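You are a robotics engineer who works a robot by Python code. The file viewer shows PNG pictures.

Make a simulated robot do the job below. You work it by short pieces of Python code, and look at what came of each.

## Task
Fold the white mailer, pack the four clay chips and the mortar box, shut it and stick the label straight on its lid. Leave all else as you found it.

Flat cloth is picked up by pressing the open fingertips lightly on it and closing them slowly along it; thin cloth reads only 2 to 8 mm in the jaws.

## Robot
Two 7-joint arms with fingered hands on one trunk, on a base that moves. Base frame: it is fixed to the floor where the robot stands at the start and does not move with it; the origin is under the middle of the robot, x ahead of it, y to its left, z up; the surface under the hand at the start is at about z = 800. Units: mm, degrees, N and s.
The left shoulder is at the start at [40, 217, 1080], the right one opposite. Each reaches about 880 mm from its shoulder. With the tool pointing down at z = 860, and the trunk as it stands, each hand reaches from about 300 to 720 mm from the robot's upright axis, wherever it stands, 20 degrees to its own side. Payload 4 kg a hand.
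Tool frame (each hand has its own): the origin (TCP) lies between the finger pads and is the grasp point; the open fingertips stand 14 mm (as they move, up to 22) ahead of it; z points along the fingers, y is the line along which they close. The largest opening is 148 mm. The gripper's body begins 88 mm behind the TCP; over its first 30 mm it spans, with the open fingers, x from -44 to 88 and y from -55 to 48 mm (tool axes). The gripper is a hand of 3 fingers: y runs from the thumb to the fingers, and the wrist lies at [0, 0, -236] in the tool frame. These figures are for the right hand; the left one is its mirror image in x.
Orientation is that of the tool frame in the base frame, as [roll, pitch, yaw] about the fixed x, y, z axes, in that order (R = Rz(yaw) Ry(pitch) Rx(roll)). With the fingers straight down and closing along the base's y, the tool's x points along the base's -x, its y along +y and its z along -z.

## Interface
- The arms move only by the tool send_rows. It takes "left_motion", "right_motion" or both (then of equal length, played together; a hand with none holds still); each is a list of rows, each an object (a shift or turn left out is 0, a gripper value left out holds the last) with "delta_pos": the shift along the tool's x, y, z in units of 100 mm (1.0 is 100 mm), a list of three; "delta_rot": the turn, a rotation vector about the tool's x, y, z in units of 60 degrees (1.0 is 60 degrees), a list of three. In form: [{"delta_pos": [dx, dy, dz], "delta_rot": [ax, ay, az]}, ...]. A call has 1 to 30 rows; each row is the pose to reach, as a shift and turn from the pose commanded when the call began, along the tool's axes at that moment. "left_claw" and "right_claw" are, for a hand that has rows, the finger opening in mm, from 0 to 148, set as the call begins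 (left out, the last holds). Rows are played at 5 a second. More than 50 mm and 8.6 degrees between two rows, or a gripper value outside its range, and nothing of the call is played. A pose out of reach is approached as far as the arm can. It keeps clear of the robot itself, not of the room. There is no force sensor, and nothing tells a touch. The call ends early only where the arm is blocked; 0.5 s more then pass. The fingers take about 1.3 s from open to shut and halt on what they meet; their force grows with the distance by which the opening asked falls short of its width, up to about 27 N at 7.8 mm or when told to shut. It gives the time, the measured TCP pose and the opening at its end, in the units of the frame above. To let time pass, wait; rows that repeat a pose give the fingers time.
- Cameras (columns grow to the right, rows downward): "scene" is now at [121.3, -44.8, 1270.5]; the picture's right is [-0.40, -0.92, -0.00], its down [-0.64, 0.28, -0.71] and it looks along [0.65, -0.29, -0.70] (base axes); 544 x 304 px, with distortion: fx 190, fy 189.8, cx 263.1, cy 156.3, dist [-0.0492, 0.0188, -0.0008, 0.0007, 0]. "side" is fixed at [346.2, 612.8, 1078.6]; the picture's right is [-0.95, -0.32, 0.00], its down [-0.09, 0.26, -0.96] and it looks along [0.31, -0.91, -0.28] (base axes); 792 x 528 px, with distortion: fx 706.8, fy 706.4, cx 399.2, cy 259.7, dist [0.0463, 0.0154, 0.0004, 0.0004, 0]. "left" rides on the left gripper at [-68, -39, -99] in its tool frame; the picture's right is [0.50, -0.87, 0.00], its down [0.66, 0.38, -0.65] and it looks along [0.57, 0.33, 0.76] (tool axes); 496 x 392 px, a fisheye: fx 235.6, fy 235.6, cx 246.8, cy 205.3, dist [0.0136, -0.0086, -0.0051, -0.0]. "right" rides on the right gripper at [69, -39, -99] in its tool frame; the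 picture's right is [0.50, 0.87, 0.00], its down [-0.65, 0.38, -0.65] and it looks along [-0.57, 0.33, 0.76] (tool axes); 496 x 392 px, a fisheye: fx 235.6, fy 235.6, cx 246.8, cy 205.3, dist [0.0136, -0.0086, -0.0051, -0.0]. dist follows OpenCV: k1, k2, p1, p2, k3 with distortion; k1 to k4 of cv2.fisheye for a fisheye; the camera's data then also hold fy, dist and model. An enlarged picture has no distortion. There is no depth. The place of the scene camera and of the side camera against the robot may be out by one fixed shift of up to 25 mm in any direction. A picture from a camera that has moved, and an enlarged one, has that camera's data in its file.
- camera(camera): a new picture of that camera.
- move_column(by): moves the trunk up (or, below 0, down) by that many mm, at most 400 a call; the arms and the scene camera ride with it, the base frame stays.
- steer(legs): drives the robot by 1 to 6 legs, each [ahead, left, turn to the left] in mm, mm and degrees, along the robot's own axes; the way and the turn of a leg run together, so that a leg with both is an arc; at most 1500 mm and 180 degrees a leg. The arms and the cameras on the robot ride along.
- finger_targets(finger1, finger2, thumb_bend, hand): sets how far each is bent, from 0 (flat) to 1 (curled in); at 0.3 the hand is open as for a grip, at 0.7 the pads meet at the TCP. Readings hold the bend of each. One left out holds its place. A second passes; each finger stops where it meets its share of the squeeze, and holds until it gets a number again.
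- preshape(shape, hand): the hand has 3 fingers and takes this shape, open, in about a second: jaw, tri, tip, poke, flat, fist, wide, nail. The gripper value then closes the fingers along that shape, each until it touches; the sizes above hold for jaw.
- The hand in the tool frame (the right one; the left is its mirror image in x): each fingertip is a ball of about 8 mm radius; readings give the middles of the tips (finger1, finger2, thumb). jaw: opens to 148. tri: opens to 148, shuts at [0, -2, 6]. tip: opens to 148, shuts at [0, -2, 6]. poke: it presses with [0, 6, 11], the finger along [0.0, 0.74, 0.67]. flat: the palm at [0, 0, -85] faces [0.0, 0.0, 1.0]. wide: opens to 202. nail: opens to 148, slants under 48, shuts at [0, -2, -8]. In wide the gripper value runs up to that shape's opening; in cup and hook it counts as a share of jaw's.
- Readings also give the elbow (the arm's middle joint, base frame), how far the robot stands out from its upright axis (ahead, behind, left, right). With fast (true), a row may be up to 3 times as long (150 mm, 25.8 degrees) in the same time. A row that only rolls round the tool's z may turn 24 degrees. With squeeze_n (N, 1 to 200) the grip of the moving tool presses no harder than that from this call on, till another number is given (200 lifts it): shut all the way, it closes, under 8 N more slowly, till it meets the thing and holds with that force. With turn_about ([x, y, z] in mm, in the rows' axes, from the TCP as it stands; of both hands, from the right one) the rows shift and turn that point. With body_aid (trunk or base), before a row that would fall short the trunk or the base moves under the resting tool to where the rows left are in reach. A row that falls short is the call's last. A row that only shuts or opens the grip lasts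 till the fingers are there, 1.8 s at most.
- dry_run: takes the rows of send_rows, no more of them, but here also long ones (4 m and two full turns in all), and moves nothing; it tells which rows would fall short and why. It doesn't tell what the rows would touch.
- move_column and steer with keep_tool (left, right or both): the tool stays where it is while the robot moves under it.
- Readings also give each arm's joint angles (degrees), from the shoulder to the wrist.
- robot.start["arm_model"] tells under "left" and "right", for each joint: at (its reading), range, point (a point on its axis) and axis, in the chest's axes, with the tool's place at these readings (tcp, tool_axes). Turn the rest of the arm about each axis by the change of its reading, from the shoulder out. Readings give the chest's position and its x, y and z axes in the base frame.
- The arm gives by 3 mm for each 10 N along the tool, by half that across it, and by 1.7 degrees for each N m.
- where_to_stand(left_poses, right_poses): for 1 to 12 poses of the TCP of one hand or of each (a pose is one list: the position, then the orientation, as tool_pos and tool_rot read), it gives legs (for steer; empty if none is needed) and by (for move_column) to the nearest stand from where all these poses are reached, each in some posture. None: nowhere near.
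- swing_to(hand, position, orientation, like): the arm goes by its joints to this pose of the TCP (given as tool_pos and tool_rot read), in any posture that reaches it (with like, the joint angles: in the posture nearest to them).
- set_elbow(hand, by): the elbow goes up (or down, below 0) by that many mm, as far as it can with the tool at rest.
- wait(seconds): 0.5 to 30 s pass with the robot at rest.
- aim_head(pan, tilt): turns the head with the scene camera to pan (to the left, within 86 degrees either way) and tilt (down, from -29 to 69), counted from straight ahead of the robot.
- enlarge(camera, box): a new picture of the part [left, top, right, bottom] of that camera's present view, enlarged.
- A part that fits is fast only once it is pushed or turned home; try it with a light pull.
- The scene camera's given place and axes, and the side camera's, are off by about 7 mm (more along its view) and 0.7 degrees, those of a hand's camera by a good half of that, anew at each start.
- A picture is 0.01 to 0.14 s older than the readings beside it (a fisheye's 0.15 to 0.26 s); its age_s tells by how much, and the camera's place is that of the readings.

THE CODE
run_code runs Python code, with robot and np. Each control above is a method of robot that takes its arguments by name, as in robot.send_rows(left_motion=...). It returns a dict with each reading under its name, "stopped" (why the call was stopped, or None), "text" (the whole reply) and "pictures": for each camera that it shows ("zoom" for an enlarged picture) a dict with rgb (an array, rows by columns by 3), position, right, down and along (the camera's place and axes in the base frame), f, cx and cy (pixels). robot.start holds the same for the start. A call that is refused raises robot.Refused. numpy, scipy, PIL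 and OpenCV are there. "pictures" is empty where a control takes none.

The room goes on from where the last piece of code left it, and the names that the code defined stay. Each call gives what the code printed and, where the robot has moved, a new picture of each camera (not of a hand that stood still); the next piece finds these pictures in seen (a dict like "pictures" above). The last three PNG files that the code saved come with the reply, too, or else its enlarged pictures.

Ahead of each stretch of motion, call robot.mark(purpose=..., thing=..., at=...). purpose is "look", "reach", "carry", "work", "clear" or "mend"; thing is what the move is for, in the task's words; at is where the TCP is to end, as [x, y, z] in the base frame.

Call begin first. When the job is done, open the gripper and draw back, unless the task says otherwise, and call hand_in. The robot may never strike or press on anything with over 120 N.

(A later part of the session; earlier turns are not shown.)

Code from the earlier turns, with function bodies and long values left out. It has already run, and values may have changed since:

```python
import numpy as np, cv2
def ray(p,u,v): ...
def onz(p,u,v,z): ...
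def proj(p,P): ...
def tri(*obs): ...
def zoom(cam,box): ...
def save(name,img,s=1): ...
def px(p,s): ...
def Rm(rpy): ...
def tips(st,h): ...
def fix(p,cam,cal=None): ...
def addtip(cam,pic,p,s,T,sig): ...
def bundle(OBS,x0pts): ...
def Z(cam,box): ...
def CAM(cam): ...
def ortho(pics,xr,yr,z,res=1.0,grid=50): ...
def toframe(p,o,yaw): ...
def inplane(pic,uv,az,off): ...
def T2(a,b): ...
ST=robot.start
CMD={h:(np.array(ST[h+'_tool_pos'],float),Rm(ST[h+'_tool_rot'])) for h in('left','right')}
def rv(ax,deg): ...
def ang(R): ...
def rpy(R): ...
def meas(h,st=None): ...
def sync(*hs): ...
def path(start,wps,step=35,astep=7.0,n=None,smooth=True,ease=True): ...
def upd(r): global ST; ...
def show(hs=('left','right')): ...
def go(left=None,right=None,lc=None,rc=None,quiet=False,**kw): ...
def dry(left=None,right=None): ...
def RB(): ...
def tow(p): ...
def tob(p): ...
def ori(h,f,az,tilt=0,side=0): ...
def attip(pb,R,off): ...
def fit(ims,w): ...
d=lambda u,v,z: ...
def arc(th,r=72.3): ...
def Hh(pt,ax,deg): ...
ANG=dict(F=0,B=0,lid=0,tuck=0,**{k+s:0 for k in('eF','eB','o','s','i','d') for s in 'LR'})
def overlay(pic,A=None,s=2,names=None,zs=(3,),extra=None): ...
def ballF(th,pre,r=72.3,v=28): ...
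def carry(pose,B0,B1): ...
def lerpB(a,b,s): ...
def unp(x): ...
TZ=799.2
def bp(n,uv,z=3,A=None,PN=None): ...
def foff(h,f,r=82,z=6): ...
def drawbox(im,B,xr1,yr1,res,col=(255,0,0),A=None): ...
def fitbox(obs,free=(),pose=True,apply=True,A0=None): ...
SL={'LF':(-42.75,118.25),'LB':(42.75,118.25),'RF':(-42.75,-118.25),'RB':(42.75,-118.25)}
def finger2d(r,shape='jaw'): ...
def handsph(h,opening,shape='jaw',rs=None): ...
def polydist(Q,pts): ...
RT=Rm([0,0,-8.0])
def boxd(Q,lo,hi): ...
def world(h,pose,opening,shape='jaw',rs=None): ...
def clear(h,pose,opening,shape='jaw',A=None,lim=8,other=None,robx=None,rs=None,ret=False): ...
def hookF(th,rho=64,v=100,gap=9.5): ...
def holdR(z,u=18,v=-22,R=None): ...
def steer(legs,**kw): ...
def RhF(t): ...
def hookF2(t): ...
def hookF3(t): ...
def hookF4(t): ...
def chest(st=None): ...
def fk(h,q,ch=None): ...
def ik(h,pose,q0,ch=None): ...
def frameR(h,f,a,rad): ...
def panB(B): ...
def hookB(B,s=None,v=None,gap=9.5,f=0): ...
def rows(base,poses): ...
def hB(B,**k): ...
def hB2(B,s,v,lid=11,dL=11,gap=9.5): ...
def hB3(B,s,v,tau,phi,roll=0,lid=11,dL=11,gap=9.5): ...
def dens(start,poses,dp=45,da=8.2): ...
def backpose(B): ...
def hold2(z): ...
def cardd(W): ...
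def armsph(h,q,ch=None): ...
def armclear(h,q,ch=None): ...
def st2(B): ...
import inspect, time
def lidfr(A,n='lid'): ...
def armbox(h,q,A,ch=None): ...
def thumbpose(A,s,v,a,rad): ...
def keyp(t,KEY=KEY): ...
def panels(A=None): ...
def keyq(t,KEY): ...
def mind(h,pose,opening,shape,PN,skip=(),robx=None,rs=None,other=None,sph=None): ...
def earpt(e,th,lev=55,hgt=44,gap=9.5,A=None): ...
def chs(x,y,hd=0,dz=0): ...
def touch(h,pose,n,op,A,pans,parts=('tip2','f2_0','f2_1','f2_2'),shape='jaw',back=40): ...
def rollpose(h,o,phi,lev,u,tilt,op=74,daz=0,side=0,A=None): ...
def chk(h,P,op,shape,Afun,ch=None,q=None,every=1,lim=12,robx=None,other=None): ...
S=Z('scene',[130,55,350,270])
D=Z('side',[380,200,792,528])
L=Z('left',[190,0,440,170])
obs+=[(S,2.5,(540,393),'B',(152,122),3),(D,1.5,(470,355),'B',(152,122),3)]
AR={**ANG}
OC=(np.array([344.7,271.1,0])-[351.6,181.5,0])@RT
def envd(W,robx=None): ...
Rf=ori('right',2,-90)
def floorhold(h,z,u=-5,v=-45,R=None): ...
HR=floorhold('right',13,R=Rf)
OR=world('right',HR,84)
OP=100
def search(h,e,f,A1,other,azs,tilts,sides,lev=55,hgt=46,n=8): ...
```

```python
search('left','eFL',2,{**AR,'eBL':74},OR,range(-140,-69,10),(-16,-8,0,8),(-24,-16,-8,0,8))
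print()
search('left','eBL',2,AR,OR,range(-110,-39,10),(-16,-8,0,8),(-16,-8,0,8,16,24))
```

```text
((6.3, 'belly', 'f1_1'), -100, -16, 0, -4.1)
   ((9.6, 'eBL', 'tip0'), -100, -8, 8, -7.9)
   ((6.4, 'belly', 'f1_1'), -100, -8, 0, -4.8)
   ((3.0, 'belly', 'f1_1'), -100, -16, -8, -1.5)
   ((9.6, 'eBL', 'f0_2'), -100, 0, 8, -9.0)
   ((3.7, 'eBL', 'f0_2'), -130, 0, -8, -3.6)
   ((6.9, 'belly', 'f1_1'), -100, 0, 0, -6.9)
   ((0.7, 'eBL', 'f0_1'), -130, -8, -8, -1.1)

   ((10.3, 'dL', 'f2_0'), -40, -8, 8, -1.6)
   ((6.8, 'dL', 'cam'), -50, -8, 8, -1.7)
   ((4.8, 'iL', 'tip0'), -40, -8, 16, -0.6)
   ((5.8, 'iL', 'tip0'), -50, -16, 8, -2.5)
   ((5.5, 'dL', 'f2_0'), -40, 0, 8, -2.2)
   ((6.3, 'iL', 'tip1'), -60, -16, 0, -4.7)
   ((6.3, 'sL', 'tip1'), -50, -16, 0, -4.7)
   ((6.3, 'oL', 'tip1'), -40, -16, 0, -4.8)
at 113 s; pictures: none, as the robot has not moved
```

```python
def earpose(h,e,f,th,R,A1,lev=55,hgt=46):
    A={**A1,e:th};n=RB()@panels(A)[e][0][:3,2]
    return touch(h,attip(earpt(e,th,lev,hgt,A=A1),R,foff(h,f,OP/2+8)),n,OP,A,[e],parts=('tip%d'%f,'f%d_2'%f,'f%d_1'%f),back=14)
def earfig(h,A1,top=143):
    g=1 if h=='left' else -1;s='L' if g>0 else 'R';f=0
    Rb=ori(h,f,-20*g,0,16*g);eb,ef='eB'+s,'eF'+s
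    ths=[-12,5,25,45,65,85,105,125,top]
    back=[earpose(h,eb,f,t,Rb,A1) for t in ths];Ab=[{**A1,eb:max(t,A1[eb])} for t in ths]
    A2={**A1,eb:76}
    def Rfr(t): 
        I=lambda ys:np.interp(t,[-18,15,45,75,105,140],ys)
        return ori(h,2,g*I([-142,-138,-126,-112,-100,-95]),I([-10,-8,-8,-10,-12,-14]),g*I([-8,-8,-8,-6,-6,-6]))
    thf=[-19,2,25,45,65,85,105,125,top]
    front=[earpose(h,ef,2,t,Rfr(t),A2) for t in thf];Af=[{**A2,ef:max(t,A1[ef])} for t in thf]
    ret=[earpose(h,eb,f,t,Rb,A1) for t in (120,95,68)];Ar=[{**A1,eb:max(t,76)} for t in (120,95,68)]
    th=lambda p,R:attip([p[0],p[1]*g,p[2]],R,foff(h,2,OP/2+8))
    around=[th((-62,195,58),Rb),th((-85,218,56),Rb),th((-112,213,50),Rfr(-18)),th((-120,190,44),Rfr(-18))]
    retf=[earpose(h,ef,2,t,Rfr(t+20),A2) for t in (120,95,68)];Arf=[{**A2,ef:max(t,76)} for t in (120,95,68)]
    pre=[attip([122,215*g,75],Rb,foff(h,f,58)),attip([118,192*g,48],Rb,foff(h,f,58))]
    return dict(pre=(pre,[A1]*2),back=(back,Ab),ret=(ret,Ar),around=(around,[A2]*4),front=(front,Af),retf=(retf,Arf))
EF=earfig('left',AR);q=ST['left_joint angles']
for k,(P,As) in EF.items():
    print(k);q=chk('left',P,OP,'jaw',lambda i:As[i],q=q,other=OR,lim=12)
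print(clear('left',meas('left'),148,'jaw',AR,lim=30));print(clear('right',HR,84,'jaw',AR,lim=25))
```

```text
pre
0 [ 68. 236.  81.] [  89.   34.  -83.  102. -112.   99.  -90.] e0.0 oth 168 card 730 (115, 'dL') 
1 [ 64. 213.  54.] [  86.   30.  -84.  101. -114.   96.  -87.] e0.0 oth 142 card 704 (83, 'dL') 
back
0 [ 59. 195.  47.] [  85.   28.  -84.  101. -115.   96.  -85.] e0.0 oth 136 card 684 (70, 'dL') eBL:f0_2=10.4 eBL:tip0=10.6
1 [ 42. 199.  51.] [  85.   29.  -84.  105. -116.   96.  -82.] e0.0 oth 140 card 682 (82, 'dL') eBL:f0_2=0 eBL:tip0=0.1
2 [ 24. 197.  56.] [  85.   29.  -83.  109. -117.   96.  -78.] e0.0 oth 146 card 674 (95, 'dL') eBL:tip0=0 eBL:f0_2=0.3
3 [  6. 189.  60.] [  86.   28.  -83.  111. -117.   97.  -74.] e0.0 oth 152 card 662 (104, 'dL') eBL:tip0=0 eBL:f0_2=0.4
4 [ -7. 175.  63.] [  86.   25.  -83.  113. -118.   97.  -71.] e0.0 oth 152 card 645 (110, 'dL') eBL:tip0=0 eBL:f0_2=0.5
5 [-15. 157.  65.] [  86.   23.  -83.  112. -119.   97.  -69.] e0.0 oth 148 card 626 (112, 'dL') eBL:tip0=0 eBL:f0_2=0.3
6 [-17. 138.  65.] [  86.   19.  -83.  109. -119.   97.  -68.] e0.0 oth 143 card 607 (110, 'dL') eBL:f0_2=0 eBL:tip0=0
7 [-12. 120.  64.] [  86.   17.  -83.  106. -119.   97.  -69.] e0.0 oth 137 card 592 (103, 'dL') eBL:f0_2=0 eBL:tip0=0.5
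8 [ -3. 105.  62.] [  86.   15.  -83.  102. -119.   97.  -71.] e0.0 oth 133 card 581 (93, 'dL') eBL:f0_2=0 eBL:tip0=0.9
ret
0 [-14. 124.  64.] [  86.   17.  -83.  107. -119.   97.  -69.] e0.0 oth 139 card 595 (105, 'dL') eBL:f0_2=0 eBL:tip0=0.4
1 [-17. 148.  65.] [  86.   21.  -83.  111. -119.   97.  -69.] e0.0 oth 146 card 617 (111, 'dL') eBL:tip0=0 eBL:f0_2=0.1
2 [ -9. 173.  63.] [  86.   25.  -83.  113. -118.   97.  -71.] e0.0 oth 151 card 642 (110, 'dL') eBL:tip0=7.6 eBL:f0_2=7.9
around
0 [-18. 232.  50.] [  84.   35.  -83.  121. -118.   96.  -72.] e0.0 oth 154 card 693 (138, 'dL') 
1 [-41. 255.  48.] [  83.   38.  -82.  128. -119.   96.  -69.] e0.0 oth 163 card 708 (167, 'dL') 
2 [-66. 248.  46.] [  84.   34.  -84.  133. -123.   99.  -63.] e0.0 oth 175 card 683 (184, 'dL') eFL:tip2=8.6 eFL:f2_2=8.6
3 [-74. 225.  40.] [  84.   30.  -85.  132. -125.   99.  -60.] e0.0 oth 162 card 658 (174, 'eFL') eFL:f2_2=9.2 eFL:tip2=10.4
front
0 [-71. 206.  38.] [  84.   27.  -85.  129. -126.   99.  -60.] e0.0 oth 151 card 639 (164, 'eFL') eFL:f2_2=9.8 eFL:f2_1=10.8 iL:tip1=9.1
1 [-54. 215.  42.] [  85.   28.  -85.  128. -126.  100.  -60.] e0.0 oth 159 card 650 (162, 'dL') eFL:f2_2=0 eFL:tip2=1.1
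2 [-35. 218.  47.] [  86.   29.  -85.  126. -127.  101.  -58.] e0.0 oth 163 card 655 (155, 'dL') eFL:f2_2=0 eFL:tip2=0.9
3 [-24. 215.  50.] [  86.   29.  -84.  124. -128.  103.  -51.] e0.0 oth 162 card 654 (151, 'dL') eFL:f2_2=0 eFL:tip2=1.1
4 [-18. 207.  52.] [  84.   27.  -83.  122. -129.  104.  -44.] e0.0 oth 156 card 648 (144, 'dL') eFL:f2_2=0 eFL:tip2=1.6
5 [-18. 193.  52.] [  83.   25.  -81.  121. -132.  106.  -35.] e0.0 oth 147 card 636 (142, 'dL') eFL:f2_2=0 eFL:tip2=1.6
6 [-24. 175.  51.] [  82.   22.  -80.  122. -135.  107.  -26.] e0.0 oth 136 card 619 (147, 'dL') eFL:f2_2=0 eFL:tip2=1.2
7 [-31. 156.  49.] [  81.   20.  -80.  121. -137.  108.  -21.] e0.0 oth 124 card 602 (146, 'dL') eFL:f2_2=0 eFL:tip2=0.8
8 [-43. 141.  46.] [  80.   17.  -80.  122. -140.  109.  -16.] e0.0 oth 113 card 586 (149, 'dL') eFL:f2_2=0 eFL:tip2=0.6
retf
0 [-32. 161.  48.] [  80.   21.  -80.  122. -138.  108.  -19.] e0.0 oth 124 card 608 (150, 'dL') eFL:f2_2=0 eFL:tip2=0.8
1 [-25. 185.  50.] [  81.   24.  -80.  124. -136.  108.  -24.] e0.0 oth 139 card 630 (151, 'dL') eFL:f2_2=0 eFL:tip2=1.2
2 [-26. 208.  50.] [  82.   28.  -81.  125. -132.  106.  -33.] e0.0 oth 152 card 649 (154, 'dL') eFL:f2_2=7.4 eFL:tip2=9.4

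table:tip0=5 table:tip1=5 base:tip0=1.9 base:tip1=1.9 F:f0_1=19.8 F:f0_2=20.5 oR:f2_2=22.3 oR:tip2=22.6
at 113 s; pictures: none, as the robot has not moved
```

```python
upd(robot.preshape(shape='jaw',hand='left'))
Pl=path(CMD['left'],EF['pre'][0]+EF['back'][0][:1],step=32)
Pr=path(CMD['right'],[floorhold('right',24,R=Rf),floorhold('right',4.5,R=Rf)],n=len(Pl))
robot.mark(purpose='reach',thing='left back ear of the white mailer',at=Pl[-1][0].round().tolist())
go(left=Pl,right=Pr,lc=OP)
Bk=EF['back'][0]
P=dens(CMD['left'],Bk[1:]+[Bk[-1]]*3+EF['ret'][0])
robot.mark(purpose='work',thing='left back ear of the white mailer',at=Bk[-1][0].round().tolist())
go(left=P);show(['right'])
A={**AR,'eBL':76}
S=Z('scene',[130,55,350,270]);save('a.png',overlay(S,A,s=2.5),1)
L=CAM('left');save('c.png',overlay(L,A,s=2),1)
```

```text
t 116.7
left pos [371.5 133.3 847.5] err [-0.4 -0.3  0.8] aerr 0.2 open 99.1 q [86.2, 28.4, -85.2, 101.4, -114.5, 94.7, -84.3] 
   tips(box) [[111.7, 173.9, 42.4], [46.1, 248.5, 29.0], [14.2, 158.0, 56.2]]
right pos [ 424.1 -109.3  818.4] err [1.2 0.2 8.7] aerr 0.5 open 83.1 q [74.6, 42.4, -72.8, 109.5, -141.6, 123.7, 99.6] 
   tips(box) [[-47.0, -21.3, 13.1], [39.6, -20.2, 13.2], [-3.6, -94.8, 13.1]]
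t 120.2
left pos [320.3  85.4 863.8] err [-1.7  2.   1.6] aerr 0.2 open 100.5 q [85.7, 25.9, -83.1, 113.7, -118.0, 96.5, -70.0] 
   tips(box) [[44.8, 153.8, 59.2], [-21.2, 228.7, 45.3], [-53.1, 138.2, 72.5]]
right pos [ 424.1 -109.5  818.2] err [ 1.2 -0.   8.5] aerr 0.5 open 83.1 q [74.1, 42.4, -72.9, 109.5, -141.9, 123.3, 99.8] 
   tips(box) [[-47.1, -21.4, 12.9], [39.5, -20.4, 13.0], [-3.7, -94.5, 13.0]]
at 120 s; pictures: scene, right, left, side, a.png, c.png
```

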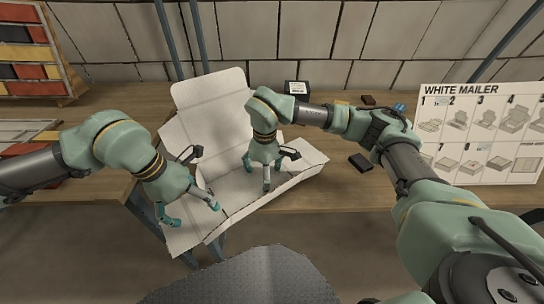

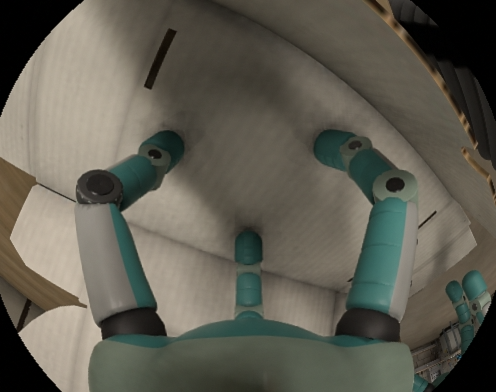

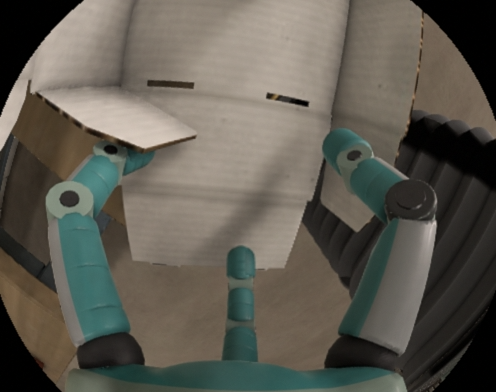

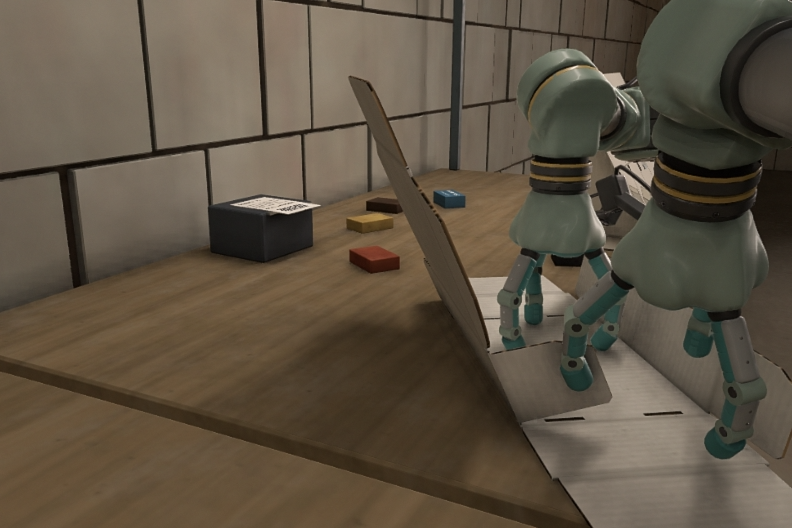

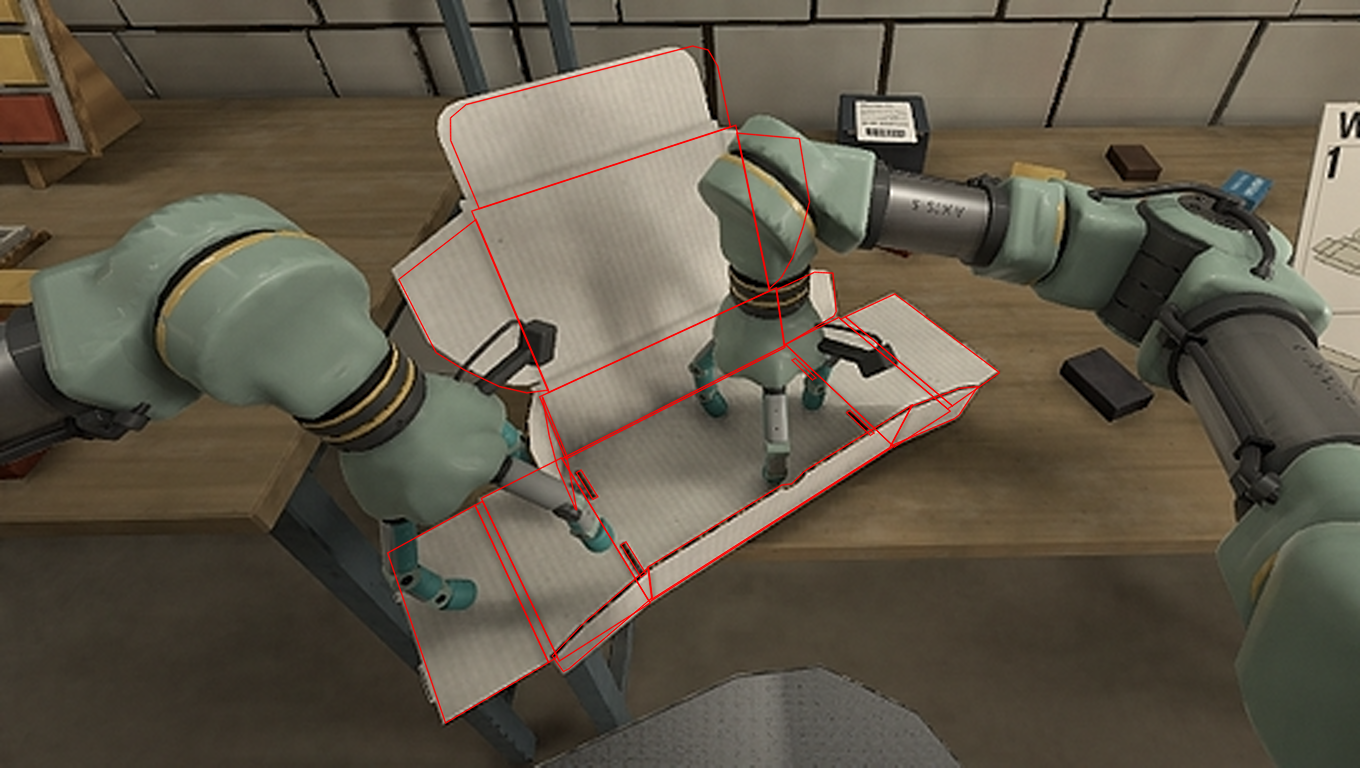

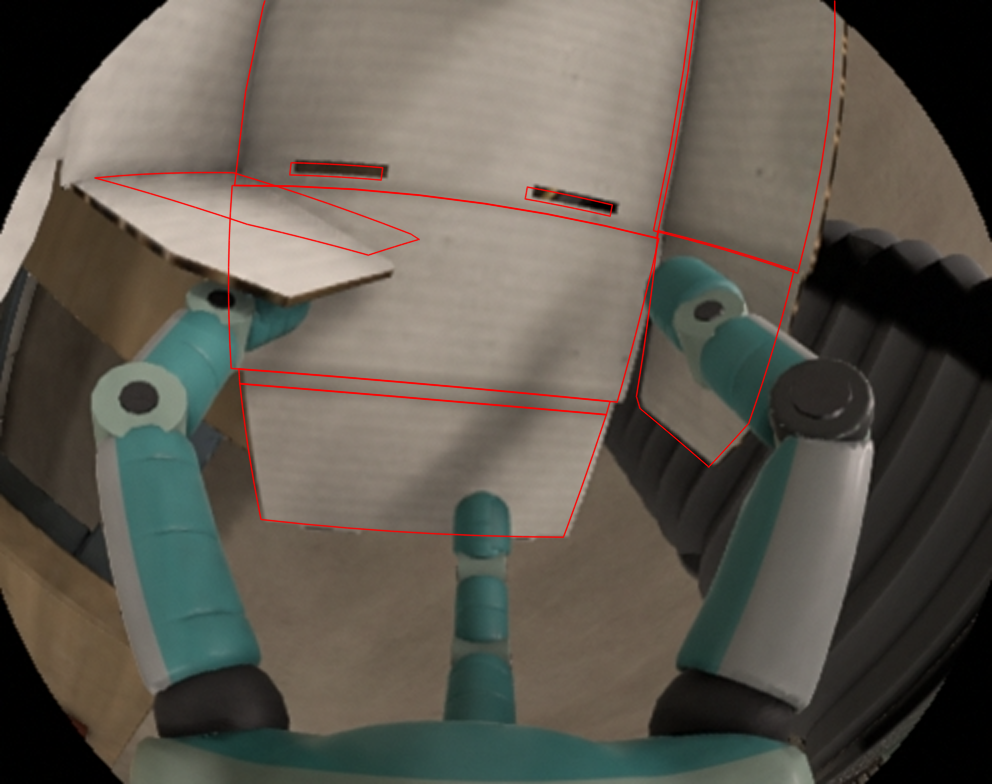

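```python
D=Z('side',[320,50,700,480]);save('b.png',overlay(D,A,s=2),1);print(D['rgb'].shape)
L2=Z('left',[10,50,250,220]);save('c.png',overlay(L2,A,s=2.5,extra=tips(ST,'left')),1)
```

```text
(524, 792, 3)
at 120 s; pictures: b.png, c.png
```

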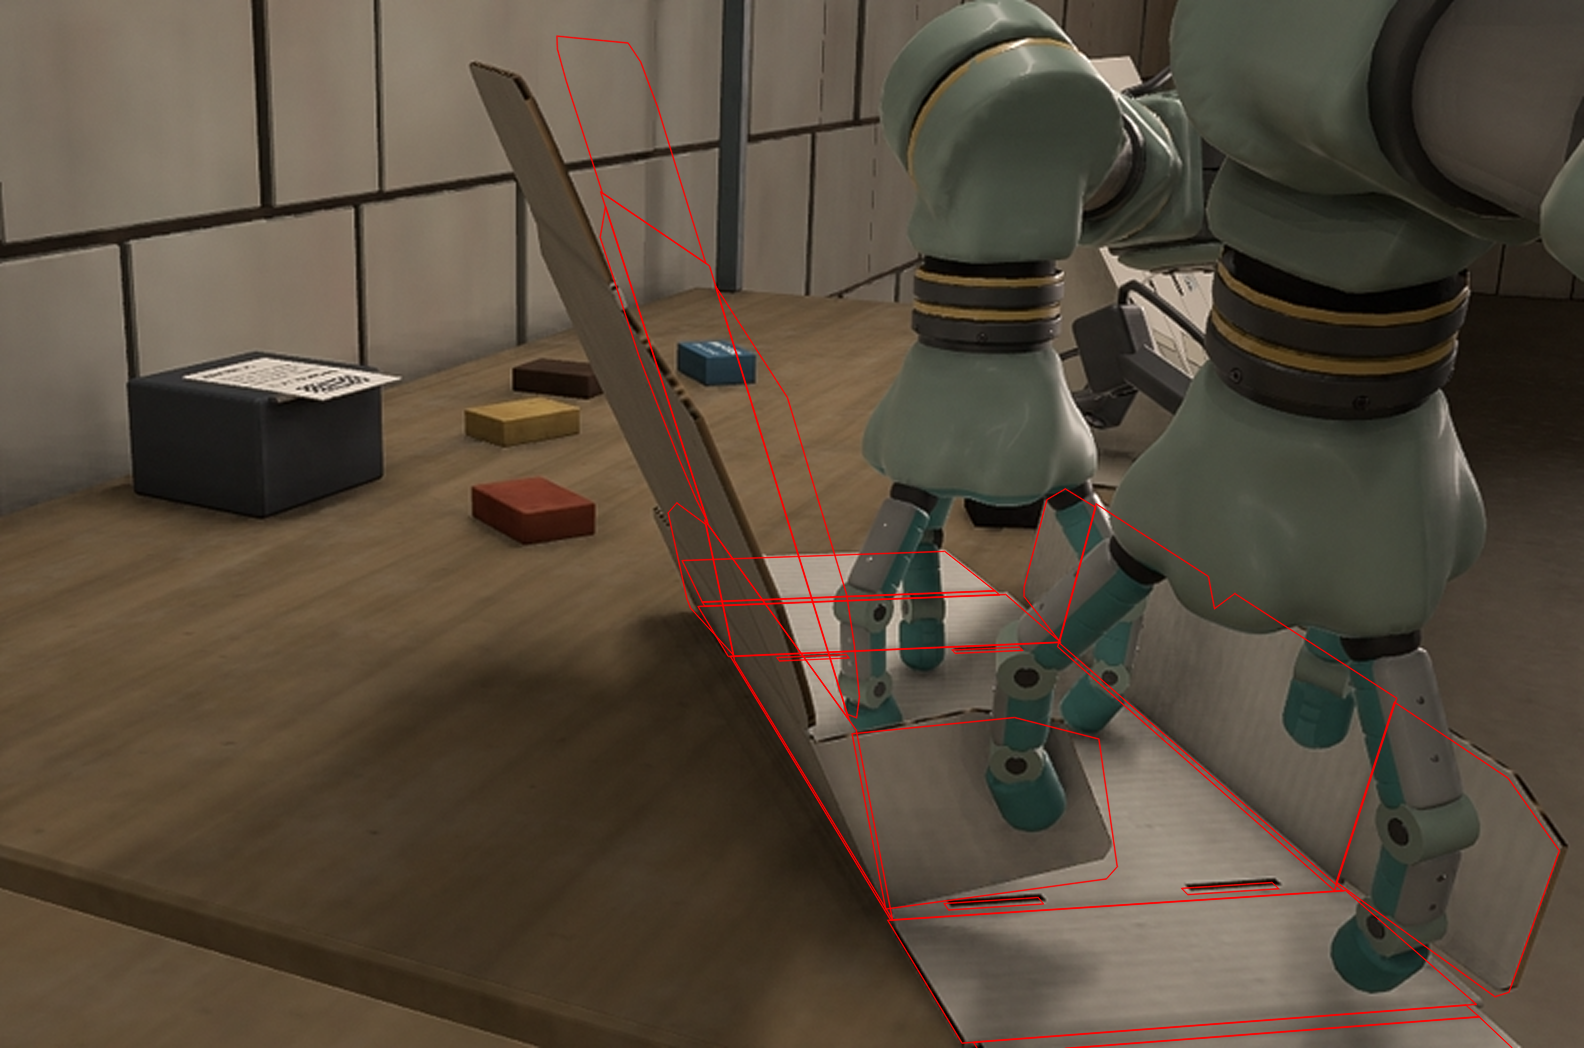

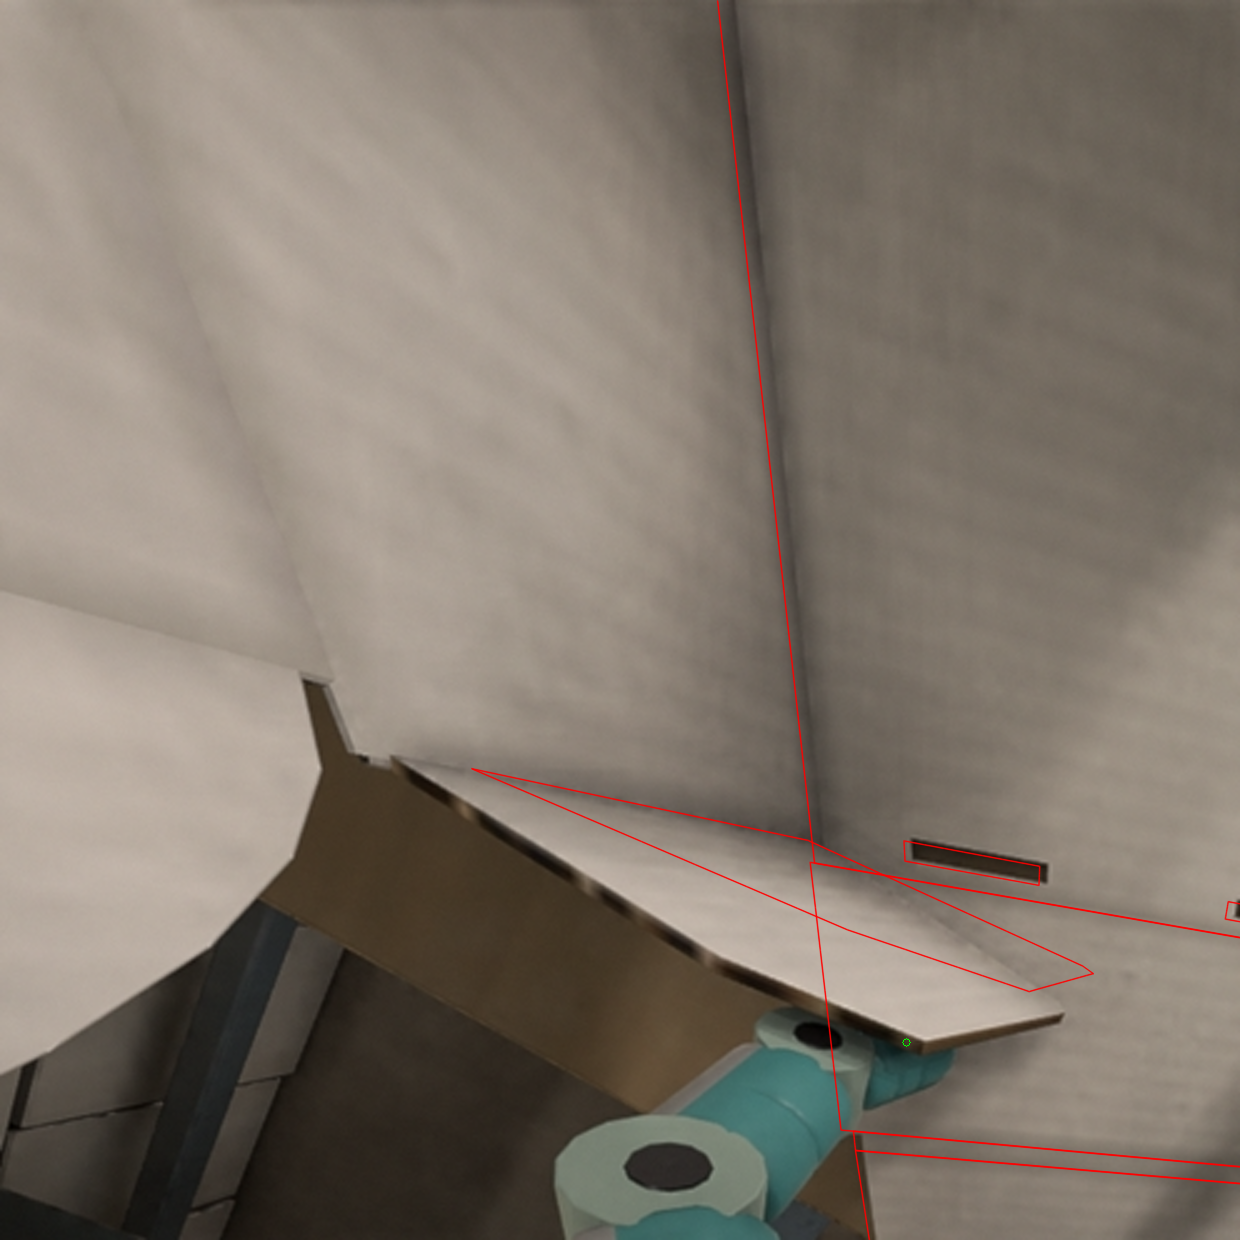

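```python
obs=[(D,2,(812,738),'B',(152,122),3),(D,2,(660,507),'eBR',(147,-173),3),(D,2,(975,711),'eBL',(147,173),0),(D,2,(1112,850),'eBL',(86,197),0),(D,2,(700,415),'dL',(281,177),3),(D,2,(618,288),'lid',(309.5,114),3),
(L2,2.5,(922,1045),'eBL',(135,198),3),(L2,2.5,(1060,1015),'eBL',(88,198),3),(L2,2.5,(395,757),'eBL',(150,121.3),3),(D,2,(1565,848),'eFL',(-136,198),3),(D,2,(1396,700),'F',(-153.3,122),3)]
Af=fitbox(obs,free=['B','lid','eBL','F','eFL'],pose=False,A0=dict(eBL=68,B=69))
print(clear('left',meas('left'),100,'jaw',lim=10))
```

```text
fit [407.2 -67. ] yaw 26.68 {'B': np.float64(66.7), 'lid': np.float64(-1.0), 'eBL': np.float64(69.1), 'F': np.float64(79.9), 'eFL': np.float64(-10.4)} res mm [2.6 3.7 2.6 3.6 3.9 3.2 0.9 1.2 0.7 0.9 0.9]
eBL:f0_2=0.4 eBL:tip0=0.5
at 120 s; pictures: none, as the robot has not moved
```

```python
Rb=ori('left',0,-20,0,16)
def Rfr(h,t):
    g=1 if h=='left' else -1;I=lambda ys:np.interp(t,[-18,15,45,75,105,140],ys)
    return ori(h,2,g*I([-142,-138,-126,-112,-100,-95]),I([-10,-8,-8,-10,-12,-14]),g*I([-8,-8,-8,-6,-6,-6]))
th=lambda p,R:attip(p,R,foff('left',2,58))
W=[th((-56,165,68),Rb),th((-66,200,62),Rb),th((-88,222,58),Rb),th((-114,218,55),Rfr('left',-18)),th((-123,195,52),Rfr('left',-18))]
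P=path(CMD['left'],W,step=28);chk('left',P,100,'jaw',{**ANG,'eBL':55},lim=12)
robot.mark(purpose='reach',thing='left front ear of the white mailer',at=P[-1][0].round().tolist())
go(left=P)
D=Z('side',[320,50,700,480]);save('b.png',overlay(D,s=2),1)
L=CAM('left');save('c.png',overlay(L,s=2),1)
```

```text
0 [-10. 187.  62.] [  85.   28.  -83.  114. -118.   96.  -72.] e0.0 oth 158 card 655 (138, 'dL') eBL:f0_2=-5.4 eBL:tip0=-5.1
1 [-12. 206.  59.] [  85.   31.  -83.  117. -118.   96.  -72.] e0.0 oth 158 card 672 (147, 'dL') eBL:tip0=10.4 eBL:f0_2=10.5
2 [-19. 231.  55.] [  84.   35.  -83.  120. -118.   96.  -72.] e0.0 oth 160 card 693 (161, 'dL') 
3 [-36. 254.  51.] [  83.   38.  -83.  126. -118.   95.  -70.] e0.0 oth 164 card 708 (184, 'dL') 
4 [-61. 258.  51.] [  84.   38.  -84.  132. -121.   97.  -66.] e0.0 oth 179 card 699 (203, 'eFL') 
5 [-72. 245.  50.] [  85.   34.  -85.  133. -123.   99.  -62.] e0.0 oth 181 card 680 (193, 'eFL') eFL:tip2=8.5 eFL:f2_2=10.4
6 [-77. 230.  48.] [  84.   31.  -85.  132. -124.   99.  -60.] e0.0 oth 173 card 664 (183, 'eFL') eFL:tip2=8.9 eFL:f2_2=9.6
t 122.2
left pos [233.9 105.4 848.3] err [-1.3  1.1  1.2] aerr 0.1 open 100.6 q [84.9, 31.5, -85.1, 133.5, -123.9, 98.5, -59.2] 
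   tips(box) [[-24.2, 208.3, 45.6], [-86.0, 286.6, 31.5], [-123.2, 196.7, 53.2]]
at 122 s; pictures: scene, left, side, b.png, c.png
```

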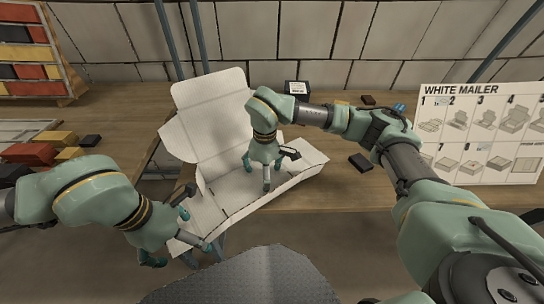

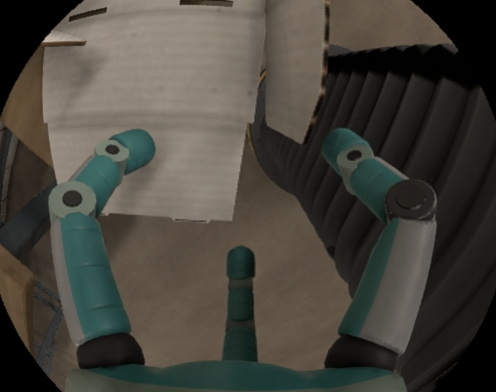

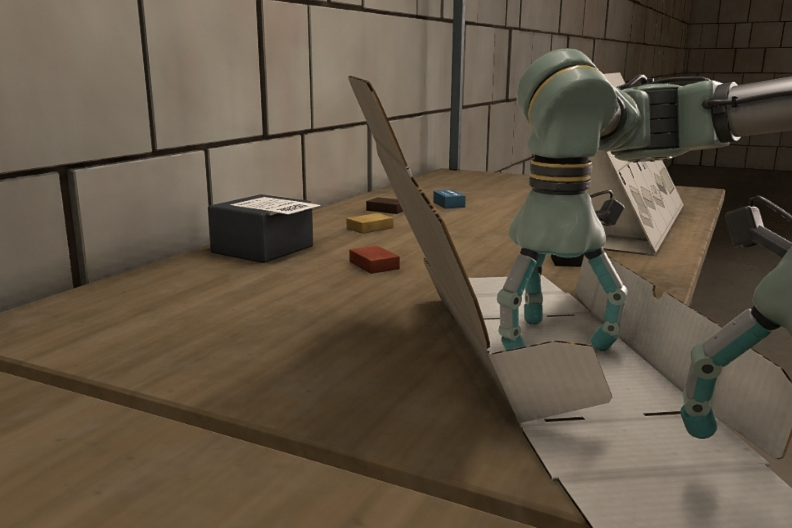

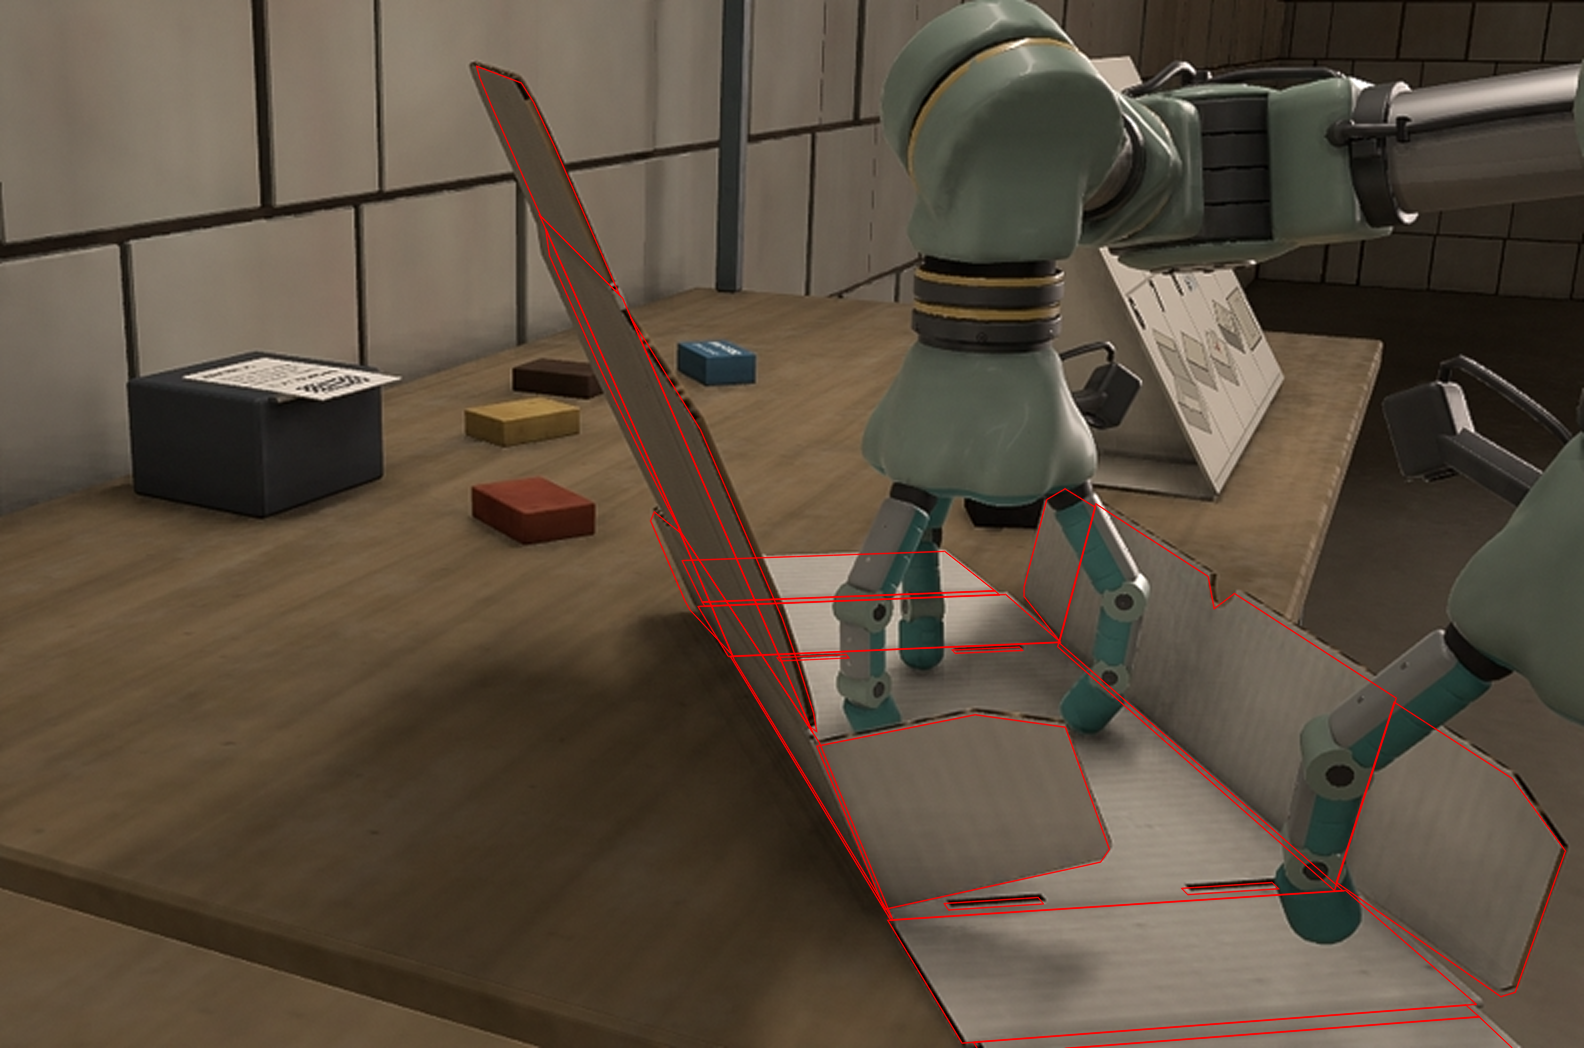

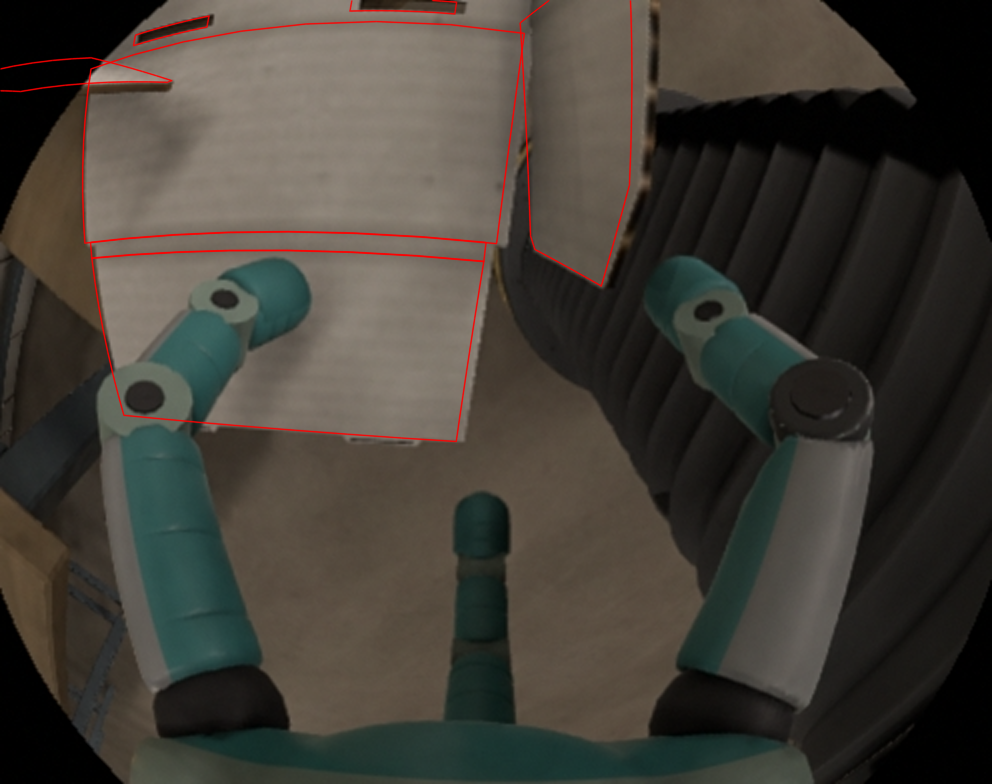

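```python
A2=dict(ANG)
def frontear(h,A2,top=146):
    g=1 if h=='left' else -1;e='eF'+('L' if g>0 else 'R');T=[-19,2,25,45,65,85,105,125,top]
    def one(t,tt=None):
        tt=t if tt is None else tt;I=lambda ys:np.interp(tt,[-18,15,45,75,105,146],ys)
        R=ori(h,2,g*I([-142,-138,-126,-110,-97,-86]),I([-10,-8,-6,-6,-5,-4]),g*I([-8,-8,-8,-5,-1,3]))
        return earpose(h,e,2,t,R,A2,lev=I([62,63,64,65,65,65]),hgt=I([46,44,36,27,21,17]))
    P=[one(t) for t in T];As=[{**A2,e:max(t,A2[e])} for t in T]
    Rt=[one(t,tt) for t,tt in((120,146),(95,135),(66,120))];Ar=[{**A2,e:max(t,72)} for t in(120,95,66)]
    return P,As,Rt,Ar
P,As,Rt,Ar=frontear('left',A2)
q=chk('left',P+Rt,100,'jaw',lambda i:(As+Ar)[i],other=OR,lim=12)
print([np.round(tob(p+R@foff('left',2,58))).tolist() for p,R in P+Rt])
```

```text
0 [-74. 212.  37.] [  84.   28.  -87.  129. -126.   98.  -60.] e0.0 oth 159 card 645 (167, 'eFL') eFL:f2_2=9.3 eFL:tip2=10.8 iL:tip1=9.3
1 [-53. 222.  41.] [  85.   30.  -87.  128. -125.   98.  -61.] e0.0 oth 166 card 657 (173, 'eFL') eFL:f2_2=0 eFL:tip2=1.1
2 [-31. 226.  44.] [  86.   30.  -87.  125. -126.   99.  -59.] e0.0 oth 166 card 660 (172, 'eFL') eFL:f2_2=0 eFL:tip2=0.9
3 [-16. 222.  44.] [  86.   29.  -87.  123. -129.  102.  -52.] e0.0 oth 163 card 653 (169, 'eFL') eFL:f2_2=0 eFL:f2_1=1.1
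4 [ -9. 213.  40.] [  85.   27.  -87.  120. -130.  104.  -44.] e0.0 oth 156 card 641 (157, 'dL') eFL:f2_1=0 eFL:f2_2=0.1
5 [ -7. 197.  38.] [  85.   23.  -86.  116. -131.  107.  -36.] e0.0 oth 145 card 621 (146, 'dL') eFL:f2_1=0 eFL:f2_2=0.2
6 [-12. 176.  35.] [  84.   19.  -85.  112. -132.  110.  -28.] e0.0 oth 132 card 596 (139, 'dL') eFL:f2_2=0 eFL:f2_1=0.1
7 [-24. 152.  32.] [  83.   15.  -84.  109. -132.  111.  -23.] e0.0 oth 122 card 569 (136, 'dL') eFL:f2_2=0 eFL:f2_1=0.6
8 [-44. 131.  28.] [  81.   11.  -83.  108. -133.  113.  -15.] e0.0 oth 107 card 544 (136, 'eBL') table:tip0=9.5 eFL:f2_2=0 eFL:tip2=0.3 eBL:f0_2=10.3 oL:tip0=6.4
9 [-27. 157.  31.] [  81.   15.  -83.  109. -132.  113.  -18.] e0.0 oth 119 card 574 (133, 'dL') eFL:f2_2=0 eFL:f2_1=0.6 oL:tip0=9.5 sL:tip0=11.4
10 [-20. 189.  33.] [  82.   21.  -83.  113. -131.  112.  -22.] e0.0 oth 129 card 605 (139, 'dL') eFL:f2_1=0 eFL:f2_2=0.6 iL:tip0=11.8
11 [-30. 223.  31.] [  82.   26.  -84.  121. -132.  111.  -23.] e0.0 oth 142 card 634 (159, 'dL') eFL:f2_1=7.2 eFL:f2_2=8.9 iL:tip0=11.5
[[-120.0, 177.0, 42.0], [-98.0, 185.0, 44.0], [-72.0, 184.0, 45.0], [-50.0, 175.0, 44.0], [-34.0, 161.0, 41.0], [-23.0, 141.0, 37.0], [-20.0, 118.0, 34.0], [-26.0, 94.0, 31.0], [-40.0, 73.0, 26.0], [-23.0, 99.0, 29.0], [-19.0, 131.0, 31.0], [-33.0, 165.0, 30.0]]
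at 122 s; pictures: none, as the robot has not moved
```

```python
PP=dens(CMD['left'],P+[P[-1]]*3+Rt)
robot.mark(purpose='work',thing='left front ear of the white mailer',at=P[-1][0].round().tolist())
go(left=PP)
A={**A2,'eFL':75}
D=Z('side',[420,200,792,500]);save('b.png',overlay(D,A,s=2),1)
L=CAM('left');save('c.png',overlay(L,A,s=2),1)
```

```text
t 126.6
left pos [278.5 118.4 831.5] err [-1.8 -0.   1. ] aerr 0.3 open 101.5 q [82.9, 26.1, -83.1, 122.3, -131.0, 112.1, -22.2] 
   tips(box) [[19.9, 249.1, 23.8], [-80.7, 253.8, 24.4], [-34.6, 165.6, 31.1]]
at 127 s; pictures: scene, left, side, b.png, c.png
```

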